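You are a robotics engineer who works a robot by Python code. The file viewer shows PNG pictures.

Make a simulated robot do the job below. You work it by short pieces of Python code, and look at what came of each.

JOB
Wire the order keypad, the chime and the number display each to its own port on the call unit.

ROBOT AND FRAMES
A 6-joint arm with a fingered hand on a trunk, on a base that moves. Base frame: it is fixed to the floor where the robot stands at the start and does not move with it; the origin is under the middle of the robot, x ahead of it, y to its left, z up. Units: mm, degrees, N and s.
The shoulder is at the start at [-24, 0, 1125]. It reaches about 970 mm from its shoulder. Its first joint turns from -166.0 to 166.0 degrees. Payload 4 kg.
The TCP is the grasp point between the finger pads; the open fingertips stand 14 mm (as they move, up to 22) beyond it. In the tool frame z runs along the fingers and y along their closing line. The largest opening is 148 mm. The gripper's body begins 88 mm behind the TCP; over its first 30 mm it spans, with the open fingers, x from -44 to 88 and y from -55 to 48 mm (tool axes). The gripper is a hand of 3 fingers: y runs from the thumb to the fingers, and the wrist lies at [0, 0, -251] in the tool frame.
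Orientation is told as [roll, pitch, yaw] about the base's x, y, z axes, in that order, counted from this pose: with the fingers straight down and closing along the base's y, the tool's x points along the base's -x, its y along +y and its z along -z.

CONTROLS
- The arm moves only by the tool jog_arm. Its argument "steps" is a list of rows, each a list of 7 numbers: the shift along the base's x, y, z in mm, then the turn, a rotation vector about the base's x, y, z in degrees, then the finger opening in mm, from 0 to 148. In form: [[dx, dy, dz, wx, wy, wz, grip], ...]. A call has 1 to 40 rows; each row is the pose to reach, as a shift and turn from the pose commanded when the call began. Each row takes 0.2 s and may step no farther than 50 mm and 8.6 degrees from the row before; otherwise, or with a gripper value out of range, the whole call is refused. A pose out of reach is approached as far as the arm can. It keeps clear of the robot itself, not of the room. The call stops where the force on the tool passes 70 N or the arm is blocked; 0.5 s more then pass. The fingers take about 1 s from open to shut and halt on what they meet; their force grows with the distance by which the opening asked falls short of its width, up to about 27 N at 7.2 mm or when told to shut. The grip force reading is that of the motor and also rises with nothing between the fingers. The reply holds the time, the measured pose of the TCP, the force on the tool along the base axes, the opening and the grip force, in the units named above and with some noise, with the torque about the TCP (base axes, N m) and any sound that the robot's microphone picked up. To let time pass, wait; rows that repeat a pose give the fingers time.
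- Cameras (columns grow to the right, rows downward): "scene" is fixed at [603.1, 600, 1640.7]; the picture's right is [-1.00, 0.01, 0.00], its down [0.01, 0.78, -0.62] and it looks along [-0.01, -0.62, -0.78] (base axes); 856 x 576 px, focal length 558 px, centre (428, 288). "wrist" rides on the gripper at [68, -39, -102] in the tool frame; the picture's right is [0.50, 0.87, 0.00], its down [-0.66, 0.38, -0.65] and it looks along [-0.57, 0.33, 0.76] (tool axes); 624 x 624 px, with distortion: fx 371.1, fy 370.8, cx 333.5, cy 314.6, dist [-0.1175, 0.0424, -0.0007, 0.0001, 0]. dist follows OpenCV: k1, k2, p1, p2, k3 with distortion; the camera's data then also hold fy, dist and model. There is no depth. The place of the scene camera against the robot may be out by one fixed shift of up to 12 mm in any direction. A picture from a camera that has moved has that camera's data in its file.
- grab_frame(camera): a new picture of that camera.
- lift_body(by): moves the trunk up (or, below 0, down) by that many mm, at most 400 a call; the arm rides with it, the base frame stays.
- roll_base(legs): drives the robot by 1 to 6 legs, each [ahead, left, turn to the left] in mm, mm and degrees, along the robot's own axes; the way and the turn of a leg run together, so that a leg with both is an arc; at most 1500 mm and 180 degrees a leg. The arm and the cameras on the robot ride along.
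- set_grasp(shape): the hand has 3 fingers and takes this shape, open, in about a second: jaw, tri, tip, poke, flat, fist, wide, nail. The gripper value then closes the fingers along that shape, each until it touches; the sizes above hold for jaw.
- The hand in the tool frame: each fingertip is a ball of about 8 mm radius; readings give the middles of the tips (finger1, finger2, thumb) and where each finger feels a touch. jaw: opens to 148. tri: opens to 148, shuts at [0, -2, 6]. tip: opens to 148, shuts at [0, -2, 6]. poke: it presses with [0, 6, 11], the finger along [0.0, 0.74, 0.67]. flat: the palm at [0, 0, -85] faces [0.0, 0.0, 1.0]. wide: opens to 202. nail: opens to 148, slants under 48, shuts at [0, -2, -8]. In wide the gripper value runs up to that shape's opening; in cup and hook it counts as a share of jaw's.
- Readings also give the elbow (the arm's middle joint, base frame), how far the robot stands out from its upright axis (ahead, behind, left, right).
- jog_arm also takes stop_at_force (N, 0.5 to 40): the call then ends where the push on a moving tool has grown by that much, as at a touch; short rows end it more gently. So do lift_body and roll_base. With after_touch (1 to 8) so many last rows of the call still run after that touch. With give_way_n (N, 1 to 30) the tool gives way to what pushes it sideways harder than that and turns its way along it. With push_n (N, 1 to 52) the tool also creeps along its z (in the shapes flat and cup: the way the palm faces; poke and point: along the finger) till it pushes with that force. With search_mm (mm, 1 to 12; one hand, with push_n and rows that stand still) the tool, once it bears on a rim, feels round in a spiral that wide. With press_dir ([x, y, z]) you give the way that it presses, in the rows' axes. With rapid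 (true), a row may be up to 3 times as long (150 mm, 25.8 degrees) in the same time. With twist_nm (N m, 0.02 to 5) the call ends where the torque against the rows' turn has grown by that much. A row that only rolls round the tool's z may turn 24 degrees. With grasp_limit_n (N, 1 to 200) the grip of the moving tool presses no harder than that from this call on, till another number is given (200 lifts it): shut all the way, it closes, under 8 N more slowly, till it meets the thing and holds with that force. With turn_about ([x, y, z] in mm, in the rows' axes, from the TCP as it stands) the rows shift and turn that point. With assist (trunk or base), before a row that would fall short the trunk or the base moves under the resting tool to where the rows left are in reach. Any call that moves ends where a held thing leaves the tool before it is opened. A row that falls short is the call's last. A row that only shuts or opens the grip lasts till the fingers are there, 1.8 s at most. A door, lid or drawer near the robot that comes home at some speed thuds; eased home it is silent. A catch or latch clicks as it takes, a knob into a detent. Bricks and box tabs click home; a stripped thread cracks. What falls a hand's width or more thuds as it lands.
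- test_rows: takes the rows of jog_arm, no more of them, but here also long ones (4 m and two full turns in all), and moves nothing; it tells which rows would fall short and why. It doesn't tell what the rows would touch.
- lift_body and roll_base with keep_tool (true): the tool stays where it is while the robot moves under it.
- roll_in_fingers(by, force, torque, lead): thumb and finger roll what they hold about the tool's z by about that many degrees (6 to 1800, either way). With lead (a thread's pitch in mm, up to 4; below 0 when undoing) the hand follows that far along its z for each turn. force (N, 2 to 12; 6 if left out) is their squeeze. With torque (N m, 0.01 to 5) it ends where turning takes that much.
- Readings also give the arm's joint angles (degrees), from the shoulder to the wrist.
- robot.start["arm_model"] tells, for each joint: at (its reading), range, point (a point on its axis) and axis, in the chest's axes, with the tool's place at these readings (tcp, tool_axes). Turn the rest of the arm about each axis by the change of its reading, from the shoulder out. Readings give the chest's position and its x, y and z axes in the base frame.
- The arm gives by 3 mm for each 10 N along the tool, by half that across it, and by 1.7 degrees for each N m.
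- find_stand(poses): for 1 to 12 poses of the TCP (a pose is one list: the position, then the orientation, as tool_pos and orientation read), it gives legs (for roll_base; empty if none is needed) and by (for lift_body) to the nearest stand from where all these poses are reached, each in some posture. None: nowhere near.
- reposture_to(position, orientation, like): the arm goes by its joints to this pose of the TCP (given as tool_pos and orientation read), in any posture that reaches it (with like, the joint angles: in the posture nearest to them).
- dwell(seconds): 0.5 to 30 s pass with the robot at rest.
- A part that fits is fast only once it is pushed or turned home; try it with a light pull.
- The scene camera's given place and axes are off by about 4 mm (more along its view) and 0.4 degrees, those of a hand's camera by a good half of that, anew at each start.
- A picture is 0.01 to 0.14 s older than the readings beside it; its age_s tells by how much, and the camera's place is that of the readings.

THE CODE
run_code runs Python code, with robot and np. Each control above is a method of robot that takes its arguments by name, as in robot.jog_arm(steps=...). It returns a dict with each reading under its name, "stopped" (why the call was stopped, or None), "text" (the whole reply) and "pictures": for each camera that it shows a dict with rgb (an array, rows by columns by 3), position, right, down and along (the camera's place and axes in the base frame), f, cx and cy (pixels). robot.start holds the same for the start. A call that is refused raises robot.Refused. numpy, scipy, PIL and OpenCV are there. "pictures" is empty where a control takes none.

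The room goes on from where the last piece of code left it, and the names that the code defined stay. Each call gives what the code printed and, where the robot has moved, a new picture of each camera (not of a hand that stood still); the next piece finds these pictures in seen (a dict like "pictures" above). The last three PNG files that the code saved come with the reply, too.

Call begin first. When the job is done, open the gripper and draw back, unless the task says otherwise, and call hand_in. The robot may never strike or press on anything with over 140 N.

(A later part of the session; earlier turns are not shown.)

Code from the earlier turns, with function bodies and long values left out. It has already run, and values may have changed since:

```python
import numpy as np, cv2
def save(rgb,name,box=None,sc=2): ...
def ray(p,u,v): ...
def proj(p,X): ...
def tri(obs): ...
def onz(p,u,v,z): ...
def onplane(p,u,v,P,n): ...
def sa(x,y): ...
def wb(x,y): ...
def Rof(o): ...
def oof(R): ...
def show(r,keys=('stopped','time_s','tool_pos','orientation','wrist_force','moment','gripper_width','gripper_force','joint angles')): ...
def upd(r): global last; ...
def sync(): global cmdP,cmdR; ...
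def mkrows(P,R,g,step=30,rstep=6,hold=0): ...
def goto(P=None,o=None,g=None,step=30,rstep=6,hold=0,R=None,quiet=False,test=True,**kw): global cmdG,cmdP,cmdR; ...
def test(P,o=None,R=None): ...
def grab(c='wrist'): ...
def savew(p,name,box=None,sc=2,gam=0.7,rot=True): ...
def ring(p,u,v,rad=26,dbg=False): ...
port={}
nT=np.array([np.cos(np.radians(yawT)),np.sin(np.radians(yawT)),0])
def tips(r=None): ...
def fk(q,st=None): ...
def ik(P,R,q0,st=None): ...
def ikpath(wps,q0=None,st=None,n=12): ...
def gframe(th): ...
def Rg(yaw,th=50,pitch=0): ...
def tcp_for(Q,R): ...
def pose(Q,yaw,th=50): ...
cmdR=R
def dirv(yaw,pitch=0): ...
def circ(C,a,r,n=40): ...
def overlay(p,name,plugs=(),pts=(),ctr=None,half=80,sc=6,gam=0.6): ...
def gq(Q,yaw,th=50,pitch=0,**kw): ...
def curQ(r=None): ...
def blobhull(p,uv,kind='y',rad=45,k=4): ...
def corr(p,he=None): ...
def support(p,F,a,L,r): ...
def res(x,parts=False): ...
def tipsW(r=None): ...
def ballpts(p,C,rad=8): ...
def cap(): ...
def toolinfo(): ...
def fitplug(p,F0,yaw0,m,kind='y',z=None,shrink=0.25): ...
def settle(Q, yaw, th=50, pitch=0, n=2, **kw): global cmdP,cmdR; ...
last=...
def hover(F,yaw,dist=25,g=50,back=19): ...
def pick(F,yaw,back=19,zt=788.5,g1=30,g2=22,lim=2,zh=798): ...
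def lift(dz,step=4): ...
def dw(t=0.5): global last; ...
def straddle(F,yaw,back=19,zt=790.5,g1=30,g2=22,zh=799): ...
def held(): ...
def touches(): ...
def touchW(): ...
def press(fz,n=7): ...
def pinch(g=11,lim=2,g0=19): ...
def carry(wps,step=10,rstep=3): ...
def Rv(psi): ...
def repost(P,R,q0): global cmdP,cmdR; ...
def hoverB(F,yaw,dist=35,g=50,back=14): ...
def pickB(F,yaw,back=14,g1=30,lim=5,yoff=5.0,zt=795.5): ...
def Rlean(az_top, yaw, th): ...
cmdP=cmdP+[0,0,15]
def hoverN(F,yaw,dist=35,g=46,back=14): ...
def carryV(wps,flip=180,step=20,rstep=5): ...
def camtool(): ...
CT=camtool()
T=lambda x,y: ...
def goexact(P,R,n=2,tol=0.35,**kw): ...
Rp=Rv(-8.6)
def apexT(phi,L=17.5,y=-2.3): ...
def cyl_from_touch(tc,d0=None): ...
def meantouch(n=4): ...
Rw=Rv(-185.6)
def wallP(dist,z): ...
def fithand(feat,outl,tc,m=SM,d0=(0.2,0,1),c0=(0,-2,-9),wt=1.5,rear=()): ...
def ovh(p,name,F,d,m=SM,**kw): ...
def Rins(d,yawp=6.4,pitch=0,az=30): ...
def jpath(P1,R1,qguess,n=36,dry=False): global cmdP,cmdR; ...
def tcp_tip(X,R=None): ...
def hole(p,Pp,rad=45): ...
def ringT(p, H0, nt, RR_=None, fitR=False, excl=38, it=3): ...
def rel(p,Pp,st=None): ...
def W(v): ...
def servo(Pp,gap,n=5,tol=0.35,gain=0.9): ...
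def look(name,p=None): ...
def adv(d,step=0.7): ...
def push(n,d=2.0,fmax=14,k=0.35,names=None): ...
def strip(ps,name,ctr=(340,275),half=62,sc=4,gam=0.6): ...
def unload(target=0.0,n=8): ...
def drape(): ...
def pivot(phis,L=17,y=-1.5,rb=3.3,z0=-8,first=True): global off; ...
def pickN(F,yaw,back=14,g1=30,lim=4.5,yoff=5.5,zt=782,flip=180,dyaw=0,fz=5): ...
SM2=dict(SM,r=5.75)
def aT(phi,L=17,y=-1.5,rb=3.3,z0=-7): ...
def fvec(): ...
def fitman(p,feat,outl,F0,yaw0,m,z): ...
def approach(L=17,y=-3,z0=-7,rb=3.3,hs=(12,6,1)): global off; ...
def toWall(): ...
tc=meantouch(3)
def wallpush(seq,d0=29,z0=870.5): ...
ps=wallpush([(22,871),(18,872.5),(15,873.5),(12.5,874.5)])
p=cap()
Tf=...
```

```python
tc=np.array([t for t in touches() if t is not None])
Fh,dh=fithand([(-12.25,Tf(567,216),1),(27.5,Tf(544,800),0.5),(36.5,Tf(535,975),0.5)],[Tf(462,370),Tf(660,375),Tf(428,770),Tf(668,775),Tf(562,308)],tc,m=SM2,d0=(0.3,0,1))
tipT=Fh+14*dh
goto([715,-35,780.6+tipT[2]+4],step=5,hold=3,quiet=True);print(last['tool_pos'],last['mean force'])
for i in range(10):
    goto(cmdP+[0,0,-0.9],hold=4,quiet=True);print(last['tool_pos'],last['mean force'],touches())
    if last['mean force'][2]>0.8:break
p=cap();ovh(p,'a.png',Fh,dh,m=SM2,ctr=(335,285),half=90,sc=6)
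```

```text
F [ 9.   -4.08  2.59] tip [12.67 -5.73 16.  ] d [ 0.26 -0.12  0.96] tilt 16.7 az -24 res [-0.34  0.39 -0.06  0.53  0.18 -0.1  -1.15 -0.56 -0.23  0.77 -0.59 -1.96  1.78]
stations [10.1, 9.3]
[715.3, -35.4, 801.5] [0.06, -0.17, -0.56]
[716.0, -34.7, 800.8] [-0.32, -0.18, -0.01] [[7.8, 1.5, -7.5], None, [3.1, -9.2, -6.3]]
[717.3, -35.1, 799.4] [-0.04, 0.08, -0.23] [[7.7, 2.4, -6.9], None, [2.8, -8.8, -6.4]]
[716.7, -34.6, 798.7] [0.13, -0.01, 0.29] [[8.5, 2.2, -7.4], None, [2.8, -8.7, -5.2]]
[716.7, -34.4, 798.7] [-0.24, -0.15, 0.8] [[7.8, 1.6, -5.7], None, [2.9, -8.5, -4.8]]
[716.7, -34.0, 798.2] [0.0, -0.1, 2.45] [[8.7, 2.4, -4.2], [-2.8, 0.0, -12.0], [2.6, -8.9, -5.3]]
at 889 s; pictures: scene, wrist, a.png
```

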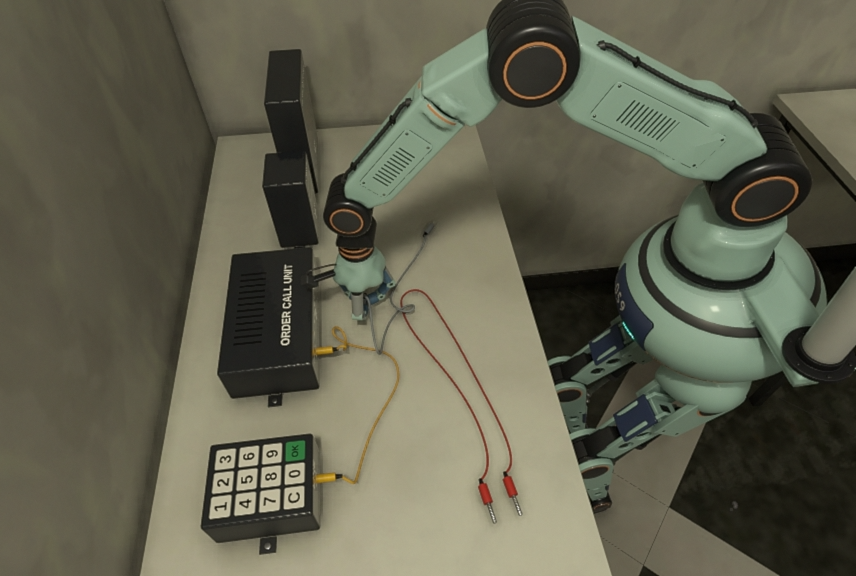

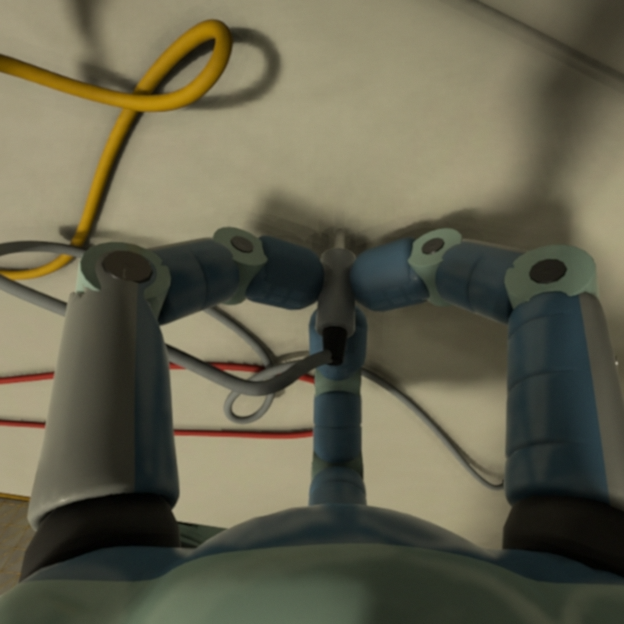

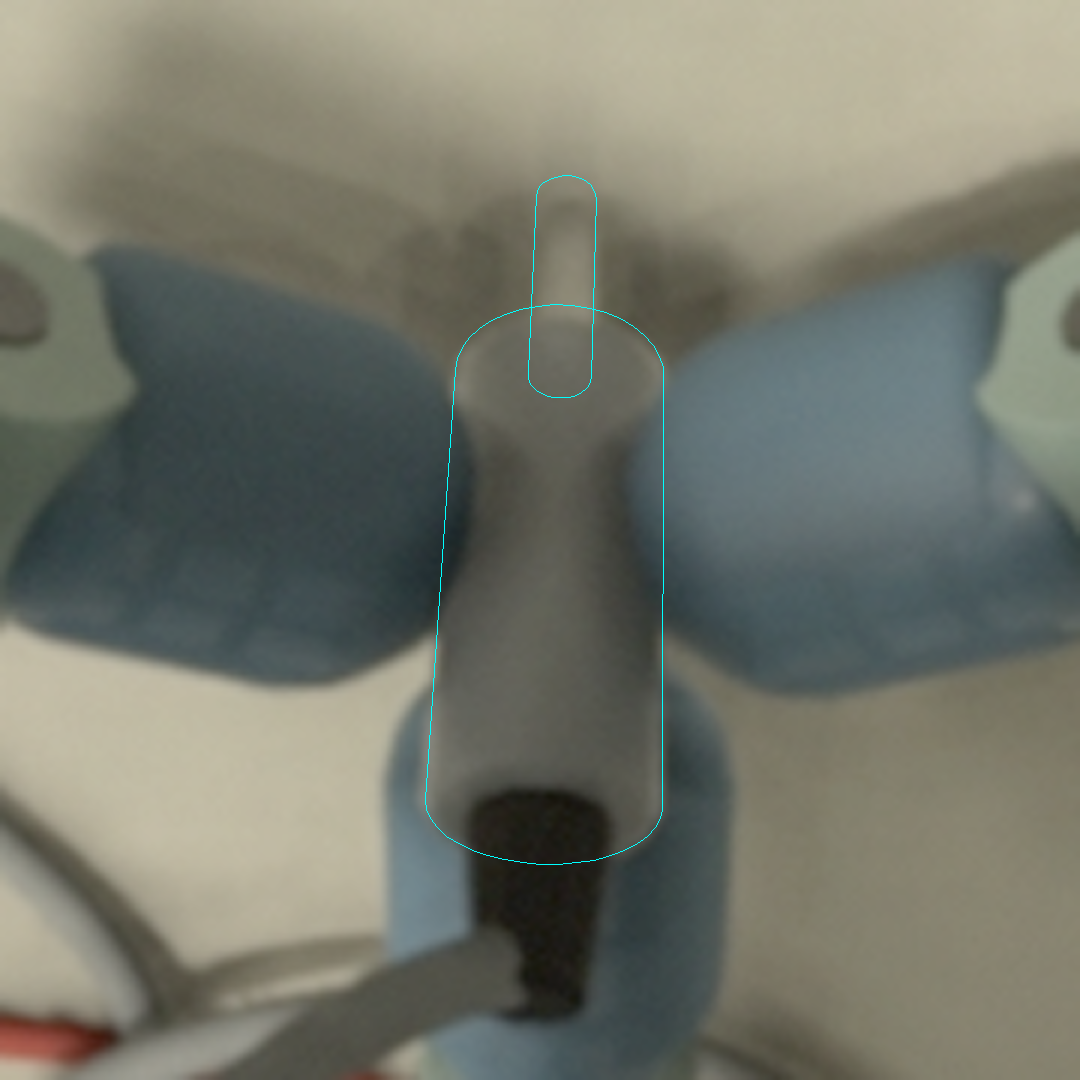

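```python
goto(cmdP+cmdR@np.array([2.8,-1.3,-0.6]),step=1,hold=4,quiet=True);print(last['tool_pos'],last['mean force'],tips(),touches());ps=[cap()]
goto(g=17,hold=4,quiet=True);print(last['tool_pos'],last['mean force'],tips(),touches());ps.append(cap())
dw(0.6);ps.append(cap())
strip(ps,'a.png',ctr=(338,295),half=90,sc=3)
```

```text
[717.9, -33.2, 797.4] [0.25, -0.45, 0.75] w 11.3 F 3.2 r [14.5 11.3 13.6] z [-9.  -8.7 -9.4] [[8.4, 1.3, -7.2], None, [3.1, -8.1, -7.7]]
[717.9, -33.2, 797.1] [0.01, 0.01, 0.03] w 16.7 F 0.1 r [16.  16.1 15.1] z [-8.2 -8.1 -7.9] [None, None, None]
at 893 s; pictures: scene, wrist, a.png
```

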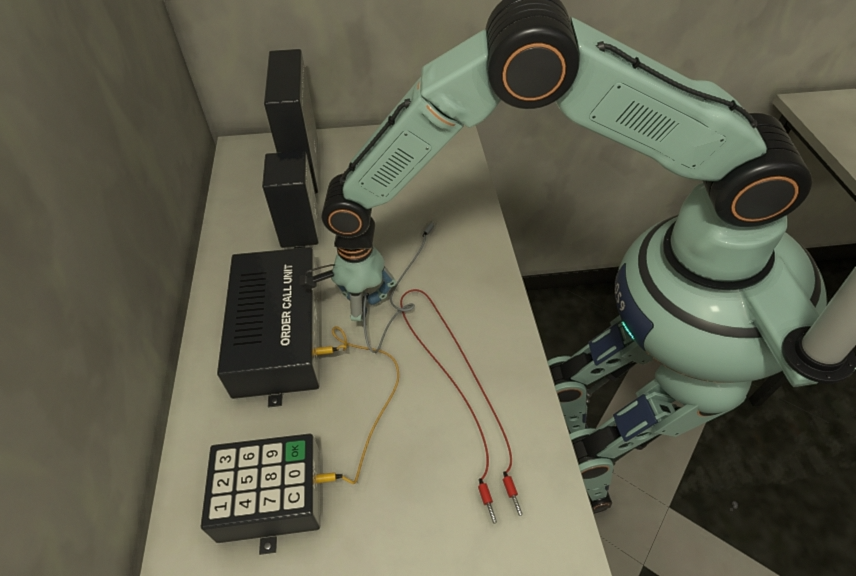

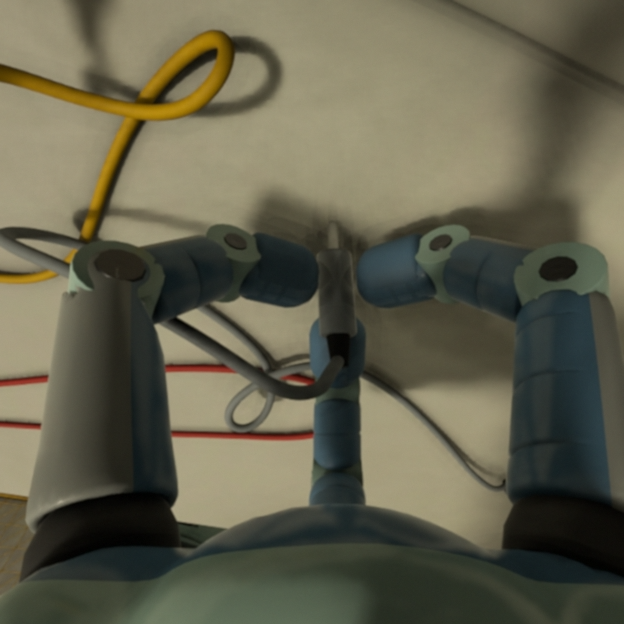

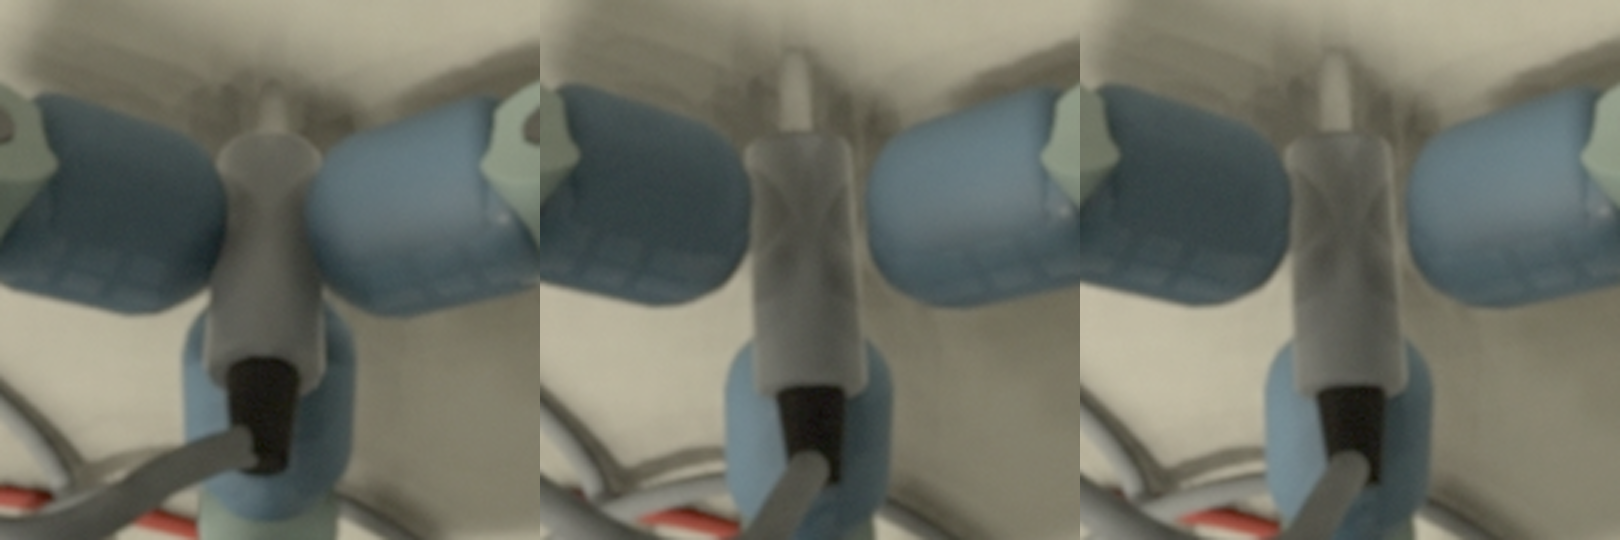

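```python
def tipW(p,uv): 
    X=onz(p,*uv,782.4);return X,Rof(last['orientation']).T@(X-np.array(last['tool_pos']))
p=ps[-1];print(tipW(p,(248+(1335-1080+0.5)/3-0.5,205+(62+0.5)/3-0.5)))
ps=[]
u=np.array([np.cos(np.radians(-32)),np.sin(np.radians(-32)),0])
goto(g=16,hold=3,quiet=True) if False else None
for a,b in [(3,-2.2),(3,-1.5),(3,-1.0)]:
    goto(cmdP+cmdR@(a*u+[0,0,b]),step=0.8,hold=3,quiet=True);print(last['tool_pos'],tips());ps.append(cap())
strip(ps,'a.png',ctr=(338,295),half=90,sc=3)
```

```text
(array([732. , -27. , 782.4]), array([13.49, -7.42, 14.8 ]))
[721.8, -32.2, 800.0] w 16.7 F 0.0 r [16.  16.1 15.1] z [-8.2 -8.1 -7.9]
[724.3, -31.5, 801.5] w 16.7 F 0.1 r [16.  16.1 15.1] z [-8.2 -8.1 -7.9]
[727.4, -29.5, 803.0] w 16.7 F 0.0 r [16.  16.1 15.1] z [-8.2 -8.1 -7.9]
at 898 s; pictures: scene, wrist, a.png
```

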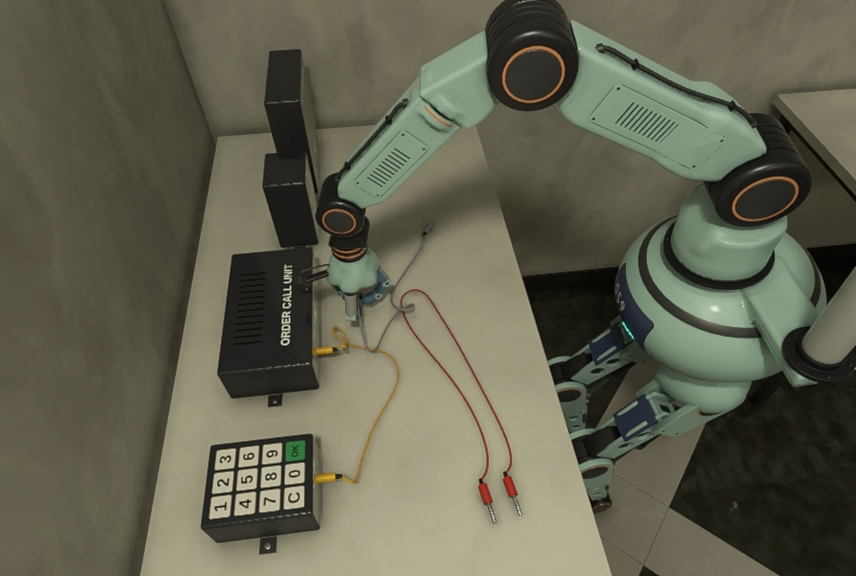

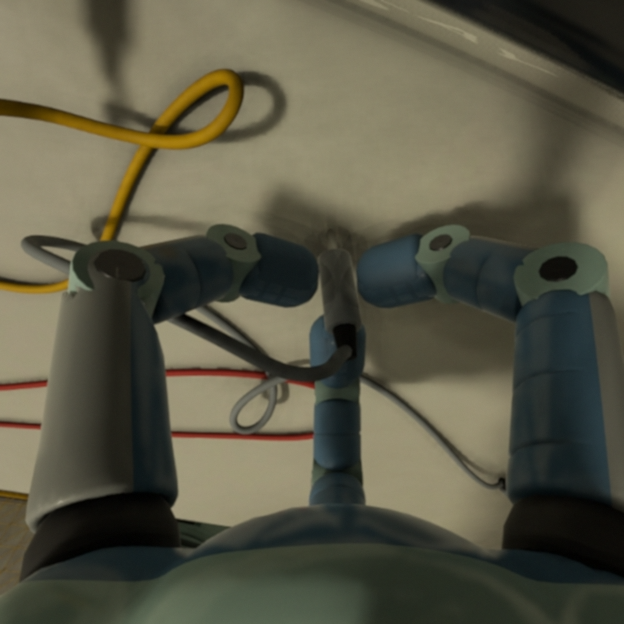

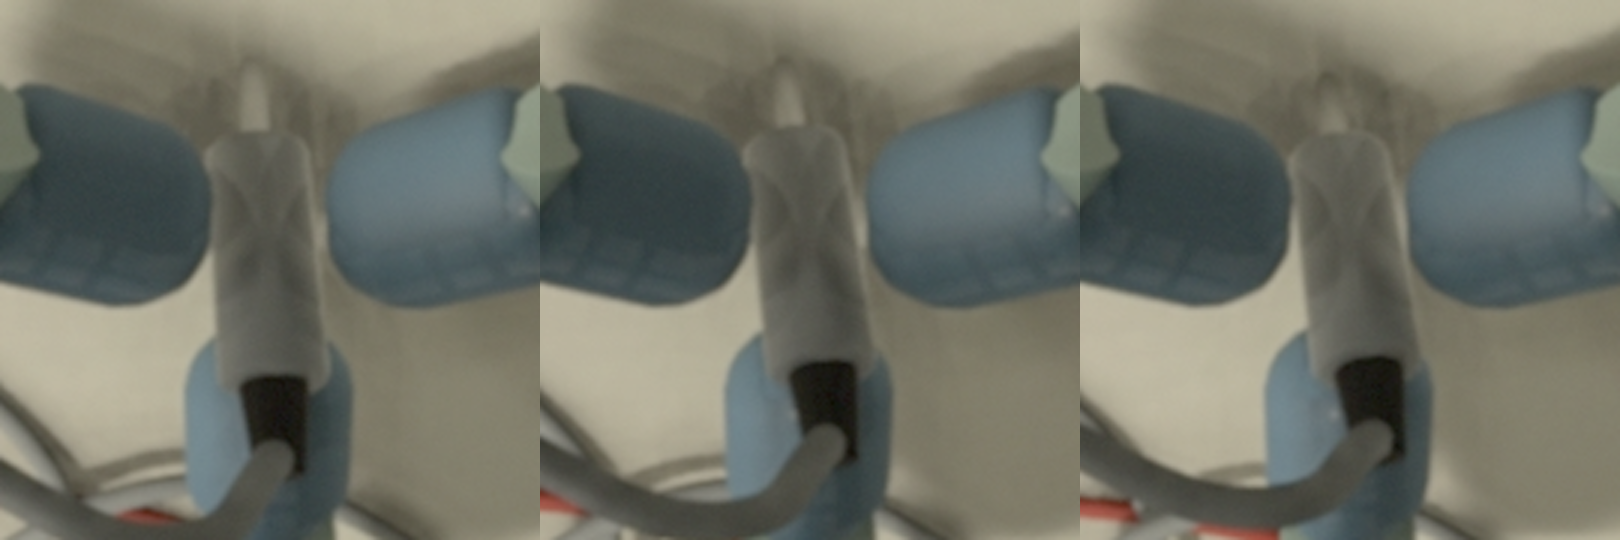

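```python
X,tT_=tipW(ps[-1],(248+(1328-1080+0.5)/3-0.5,205+(90+0.5)/3-0.5));print(X,tT_)
mv=np.r_[tT_[:2]-[5,0.0],0.5];print(mv)
ps=[]
goto(cmdP+cmdR@(mv*0.5),step=0.8,hold=3,quiet=True);ps.append(cap())
goto(cmdP+cmdR@(mv*0.5),step=0.8,hold=3,quiet=True);ps.append(cap())
goto(g=0,hold=8,quiet=True,grasp_limit_n=4.5);dw(0.6);print(last['mean force'],tips(),touches());ps.append(cap())
strip(ps,'a.png',ctr=(338,295),half=90,sc=3)
```

```text
[734.5 -25.  782.4] [ 6.69 -5.06 20.61]
[ 1.69 -5.06  0.5 ]
[0.31, 0.09, 0.09] w 8.4 F 4.4 r [13.  12.1 10.9] z [-7.8 -7.5 -8.8] [[5.5, 3.2, -7.1], [-5.6, 3.4, -9.3], [0.8, -4.9, -2.5]]
at 904 s; pictures: scene, wrist, a.png
```

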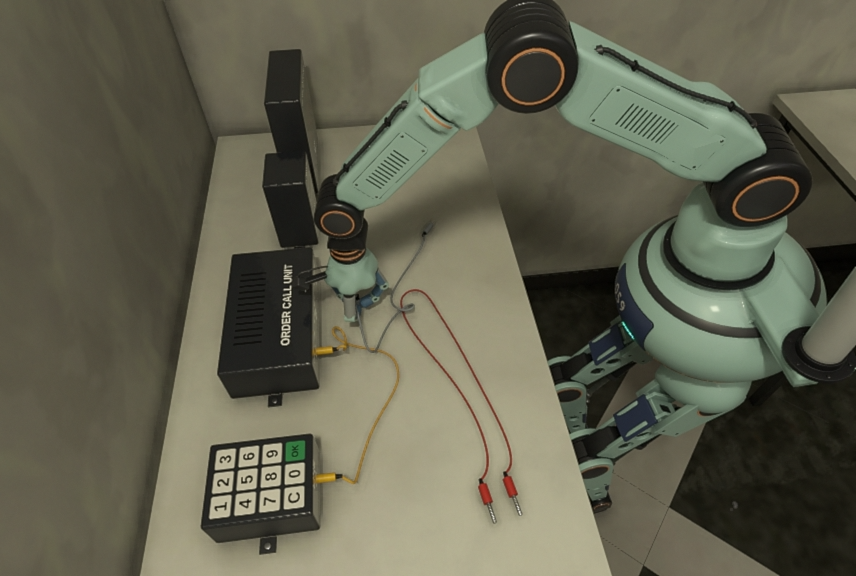

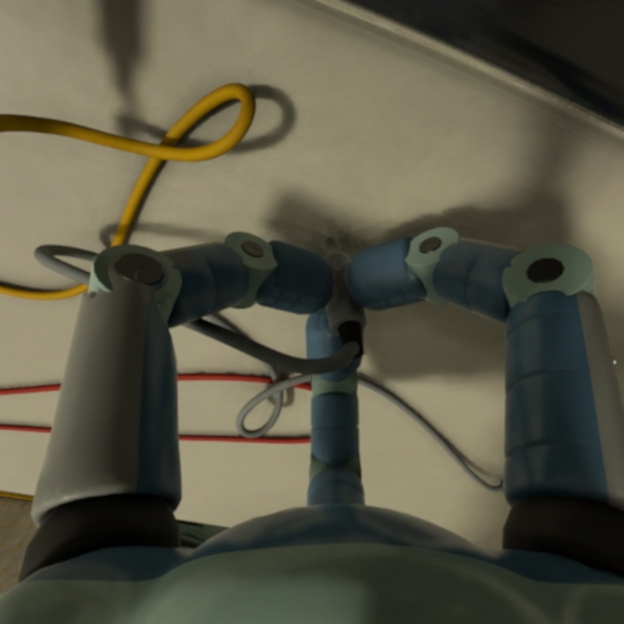

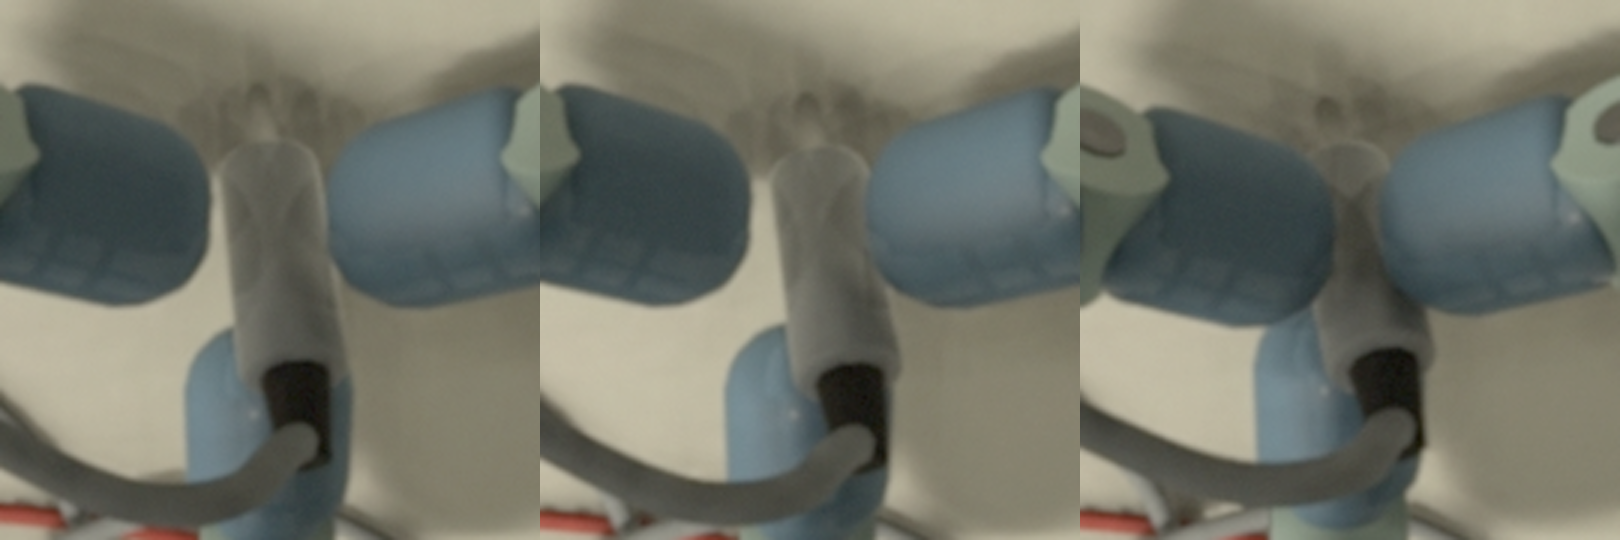

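```python
press(1.8,n=5);print(last['tool_pos'],last['mean force'],tips(),touches());ps=[cap()]
for i in range(2):
    goto(cmdP+cmdR@np.array([-0.5,-3.2,0.1]),step=0.8,hold=3,quiet=True);print(last['tool_pos'],last['mean force'],tips(),touches());ps.append(cap())
goto(hold=5,quiet=True,grasp_limit_n=11);dw(0.5);print(last['mean force'],tips(),touches());ps.append(cap())
goto(cmdP+[0,0,20],step=4,hold=3,quiet=True);print(tips(),touches());ps.append(cap())
strip(ps,'b.png',ctr=(338,295),half=90,sc=3)
tc=meantouch(4);print(tc,tips());p=cap()
Tf=overlay(p,'a.png',ctr=(340,295),half=90,sc=6)
```

```text
[730.3, -25.1, 802.6] [0.18, -0.24, 2.41] w 8.8 F 4.6 r [13.  12.1 10.9] z [-7.8 -7.5 -8.8] [[6.1, 4.5, -8.2], [-6.0, 4.1, -9.0], [1.2, -4.7, -2.5]]
[729.5, -21.6, 801.1] [-0.35, -1.63, 3.39] w 8.9 F 4.7 r [12.7 12.6 10.9] z [-9.1 -8.9 -8.8] [[6.1, 3.6, -6.8], [-5.1, 3.6, -10.0], [-0.4, -4.2, -8.4]]
[729.6, -19.2, 802.6] [0.1, -1.29, 2.78] w 8.9 F 4.7 r [12.7 12.6 10.9] z [-9.1 -8.9 -8.8] [[6.1, 4.3, -7.0], [-5.8, 2.1, -10.2], [-0.5, -3.9, -7.6]]
[0.58, -0.62, 2.99] w 8.3 F 11.0 r [12.7 12.6 10.2] z [-9.1 -8.9 -9.3] [[5.6, 3.9, -5.0], [-5.9, 3.0, -9.4], [0.0, -4.9, -3.8]]
w 7.7 F 11.7 r [12.2 12.8 10.2] z [-7.2 -8.9 -9.3] [[6.4, 3.9, -7.5], [-5.2, 3.5, -9.0], [-0.3, -5.2, -5.3]]
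[[ 5.95  3.95 -7.18]
 [-5.03  2.77 -9.  ]
 [ 0.5  -4.82 -4.97]] w 7.7 F 11.1 r [12.2 12.8 10.2] z [-7.2 -8.9 -9.3]
at 914 s; pictures: scene, wrist, b.png, a.png
```

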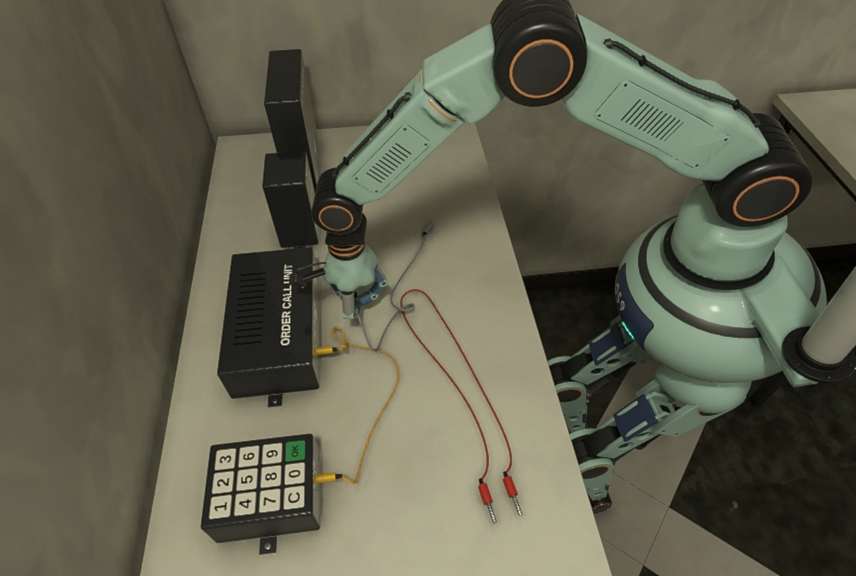

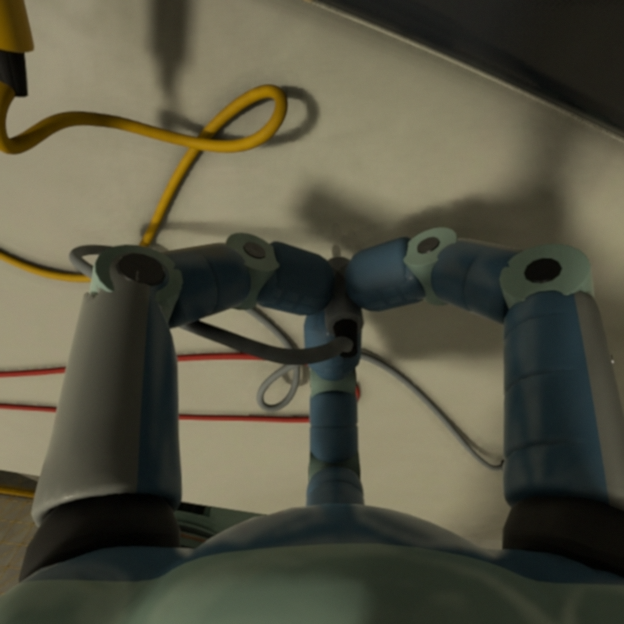

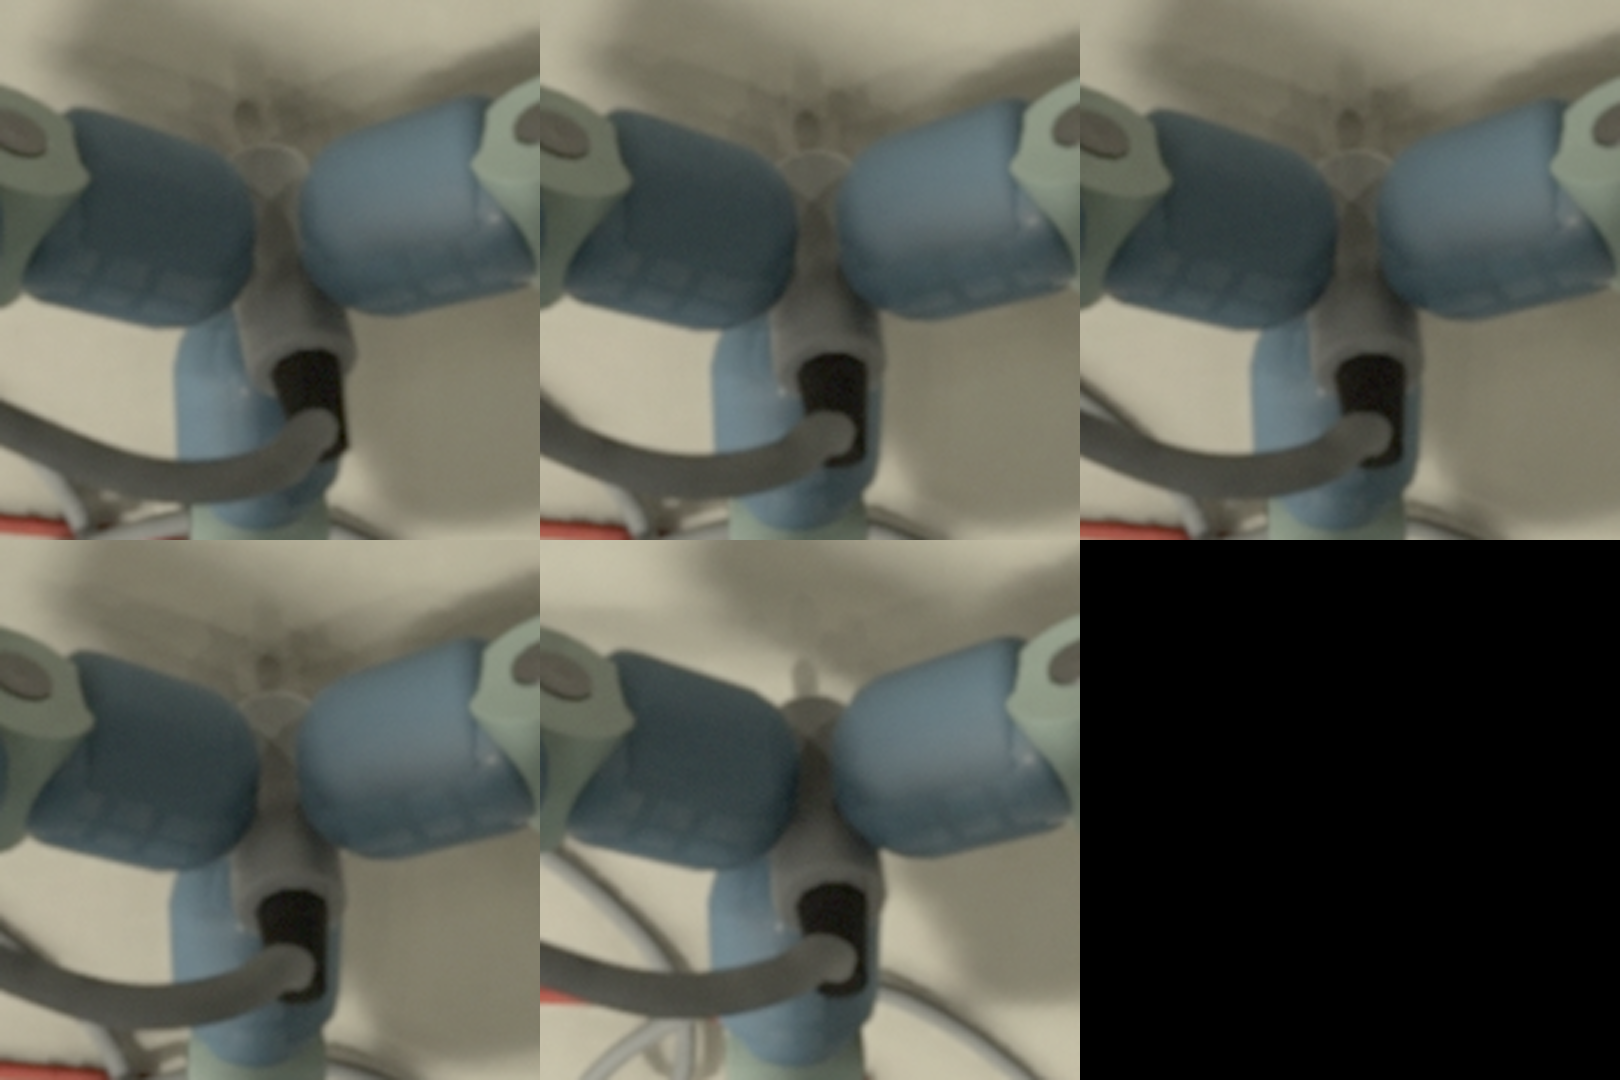

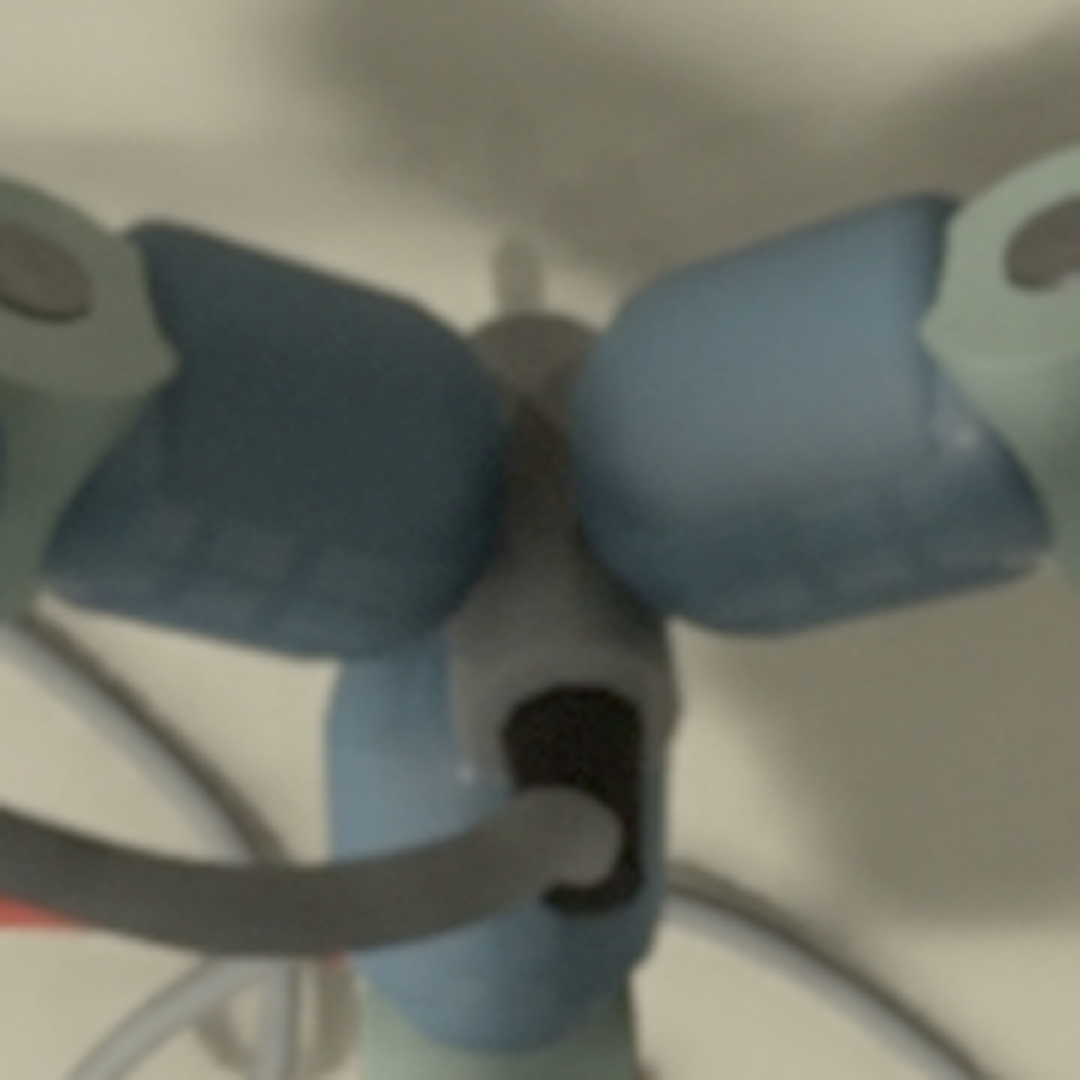

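```python
feat=[(-12.25,Tf(517,260),1),(36.5,Tf(592,872),0.5),(27.5,Tf(567,738),0.5)];outl=[Tf(472,335),Tf(533,312),Tf(595,330),Tf(452,715),Tf(680,705),Tf(666,770)]
Fh,dh=fithand(feat,outl,tc,m=SM2,wt=1.0)
fithand(feat,outl,tc,m=SM2,wt=0.01)
ovh(p,'b.png',Fh,dh,m=SM2,ctr=(340,295),half=90,sc=6)
def deeper(X,d): v=X-CT['position'];return X+d*v/np.linalg.norm(v)
print(deeper(Fh+14*dh,2));print(Rins(dh).round(2))
```

```text
F [1.89 0.21 7.84] tip [ 2.76 -1.4  21.72] d [ 0.06 -0.12  0.99] tilt 7.5 az -62 res [-0.06  0.6  -0.57  0.64  0.22  0.06 -0.68  0.02 -0.25  0.44  0.13  0.24 -0.37  0.14  0.76]
stations [15.1, 17.4, 12.2]
F [1.78 0.32 8.08] tip [ 2.68 -1.3  21.96] d [ 0.06 -0.12  0.99] tilt 7.6 az -61 res [ 0.04  0.55 -0.54  0.61  0.25  0.05 -0.6   0.05 -0.28  0.58  0.12  0.26 -0.   -0.    0.01]
stations [15.3, 17.7, 12.4]
[ 1.89 -0.9  23.45]
[[ 0.01 -0.02  1.  ]
 [ 0.5  -0.87 -0.02]
 [ 0.87  0.5   0.  ]]
at 914 s; pictures: b.png
```

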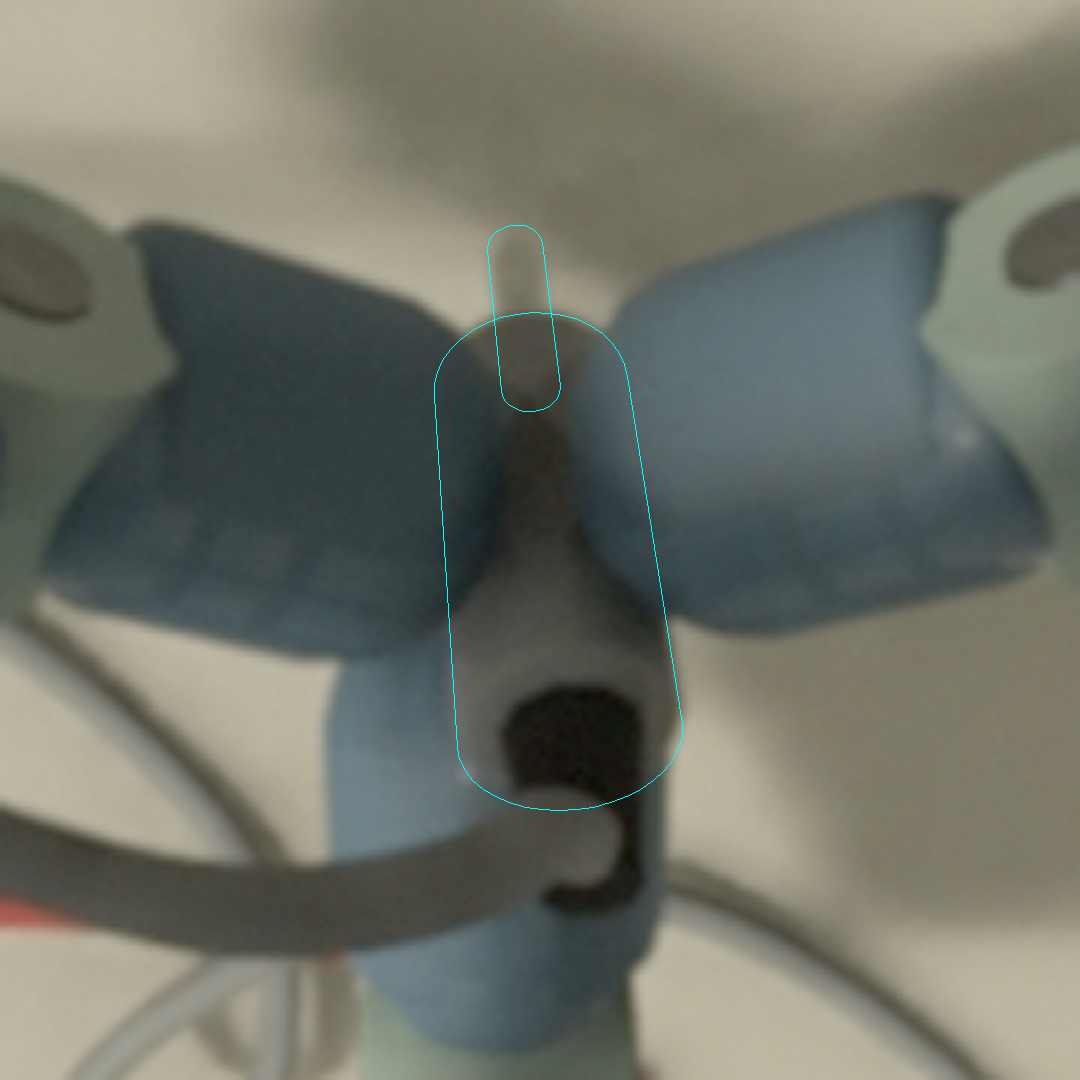

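```python
Pp=port['uC'];tipT=deeper(Fh+14*dh,2);Ri=Rins(dh,pitch=-5)
goto([705,-70,885],step=15,hold=1,quiet=True);print(tips(),last['joint angles'])
P1=tcp_tip(Pp-nT*70,Ri)+[0,0,45];print(P1)
print(ik(tcp_tip(Pp-nT*25,Ri),Ri,[10,53,0,120,-10,-87,60]),ik(tcp_tip(Pp+nT*14,Ri),Ri,[10,53,0,120,-10,-87,60]))
r=jpath(P1,Ri,[10,53,0,120,-10,-87,60],n=30)
print(tips(),touches())
if r and not r['stopped']:
    r=goto(tcp_tip(Pp-nT*25,Ri),R=Ri,step=5,hold=3,quiet=True,stop_at_force=4);print(r['stopped'],last['tool_pos'],last['orientation'],last['joint angles'],last.get('mean force'),tips(),touches())
    p=cap();print(rel(p,Pp));Tf=ovh(p,'b.png',Fh,dh,m=SM2,ctr=(340,295),half=90,sc=6,gam=0.5)
```

```text
w 7.7 F 11.1 r [12.2 12.8 10.2] z [-7.2 -8.9 -9.3] [12.2, 38.4, 0.0, 90.1, 2.7, 44.1, 87.4]
[718.3  -83.09 870.79]
(array([ 14.,  66.,   0., 112.,  -7., -92.,  60.]), 0.0) (array([ 13.,  67.,   0., 106.,  -6., -85.,  61.]), 0.0)
jpath [12. 38.  0. 91.  2. 44. 88.] -> [ 16.  60.   0. 125.  -9. -97.  60.]
max step 3.7
every row is in reach
{'stopped': None, 'time_s': 922.7, 'tool_pos': [720.3, -81.5, 872.7], 'orientation': [81.1, 59.1, -98.8], 'wrist_force': [-0.2, 0.4, -1.1], 'moment': [0.0, -0.02, 0.03], 'gripper_width': 7.7, 'gripper_force': 10.9, 'joint angles': [16.0, 59.4, 0.0, 124.4, -8.7, -96.8, 59.6]}
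w 7.7 F 10.9 r [11.8 12.8 10.2] z [-9.1 -8.9 -9.3] [[6.1, 3.2, -7.6], [-5.2, 2.9, -7.3], [0.3, -4.6, -5.2]]
None [764.5, -79.6, 828.0] [81.1, 59.1, -98.8] [14.1, 66.1, 0.0, 112.3, -6.8, -91.4, 60.4] [-0.04, 0.23, -0.15] w 7.7 F 10.8 r [11.8 12.8 10.2] z [-9.1 -8.9 -9.3] [[5.5, 3.4, -6.4], [-5.1, 3.0, -9.1], [-0.1, -5.0, -6.3]]
(array([ 3.32, -3.51, 44.5 ]), array([21.19,  0.2 , -1.77]), 73, np.float64(0.03428133037283665))
at 926 s; pictures: scene, wrist, b.png
```

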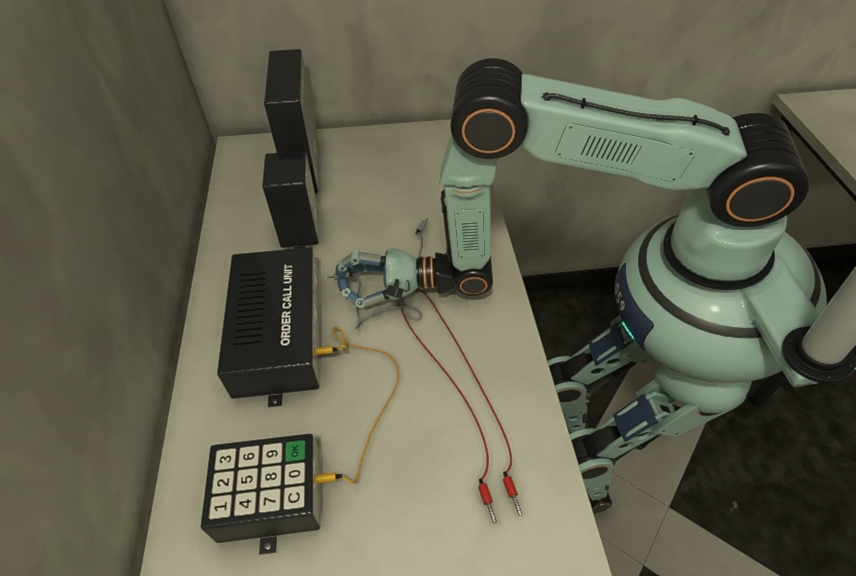

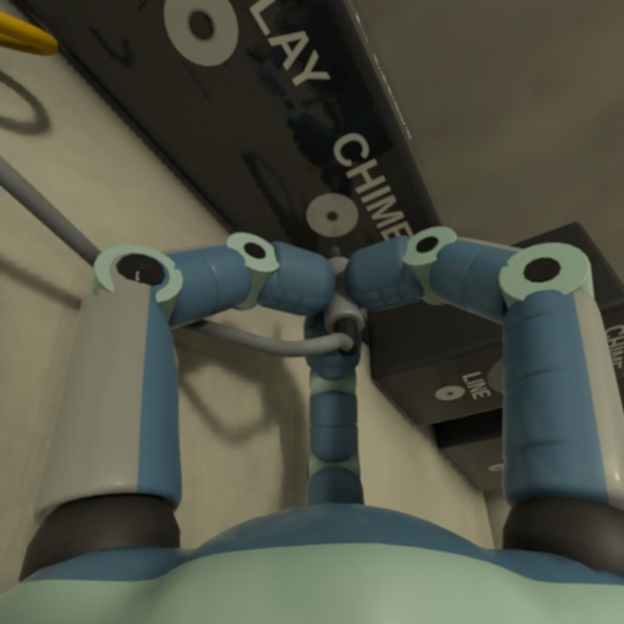

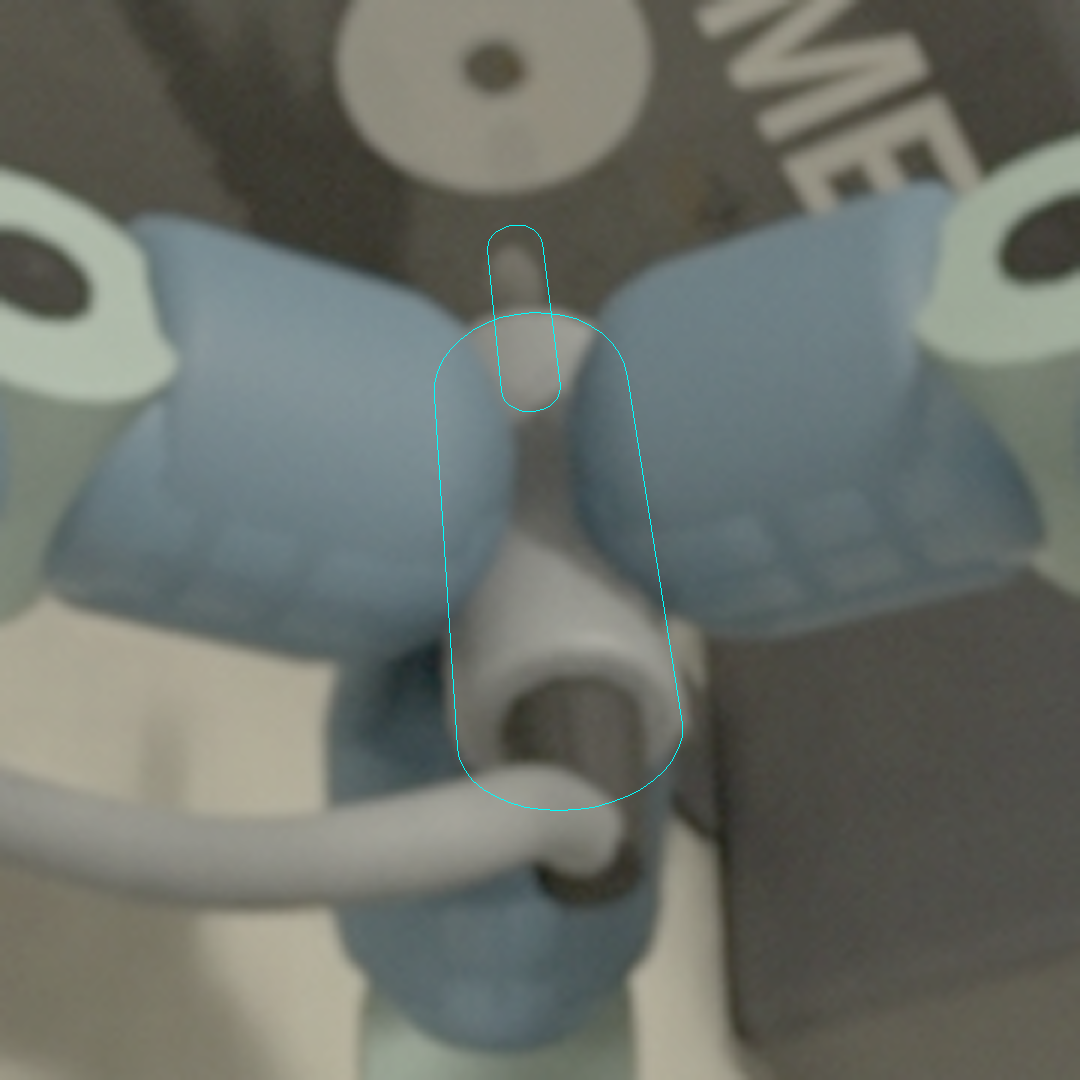

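```python
tipT=np.array([1.5,-0.7,23.4])
p,H,v=servo(Pp,9,n=2);p,H,v=servo(Pp,3);look('b.png',p)
ps=[p,adv(2.5)]
for d_ in [2,1.5,1.5]:
    if np.linalg.norm(fvec())<3: ps.append(adv(d_))
strip(ps,'a.png',ctr=(337,262),half=45,sc=6,gam=0.5)
```

```text
rel [21.27  0.57 -1.53] 73 0.036 [-0.04, 0.23, -0.15]
rel [10.78 -0.36  0.86] 74 0.034 [0.22, 0.13, -0.02]
rel [10.74 -0.35  0.86] 74 0.03 [0.22, 0.13, -0.02]
rel [ 4.27  0.2  -0.18] 58 0.03 [-0.17, -0.6, 0.04]
rel [ 3.25  0.35 -0.09] 57 0.038 [0.15, 0.17, -0.39]
adv 2.5 rel [ 1.47 -0.62 -0.18] 51 F [-0.38 -0.03  0.02] w 7.7 F 10.9 r [11.8 12.8 10.2] z [-9.1 -8.9 -9.3] None []
adv 2 rel [-1.12 -1.3  -0.56] 42 F [-0.66 -0.21  0.51] w 7.7 F 10.7 r [11.8 12.8 10.2] z [-9.1 -8.9 -9.3] None []
adv 1.5 rel [-2.11 -1.05 -0.82] 40 F [-2.16  0.48  0.73] w 7.8 F 10.9 r [11.8 12.8 10.2] z [-9.1 -8.9 -9.3] None []
adv 1.5 rel [-2.16 -1.29 -1.02] 40 F [-3.95  0.93 -0.21] w 7.9 F 11.0 r [11.8 12.8 10.2] z [-9.1 -8.9 -9.3] None []
at 940 s; pictures: scene, wrist, b.png, a.png
```

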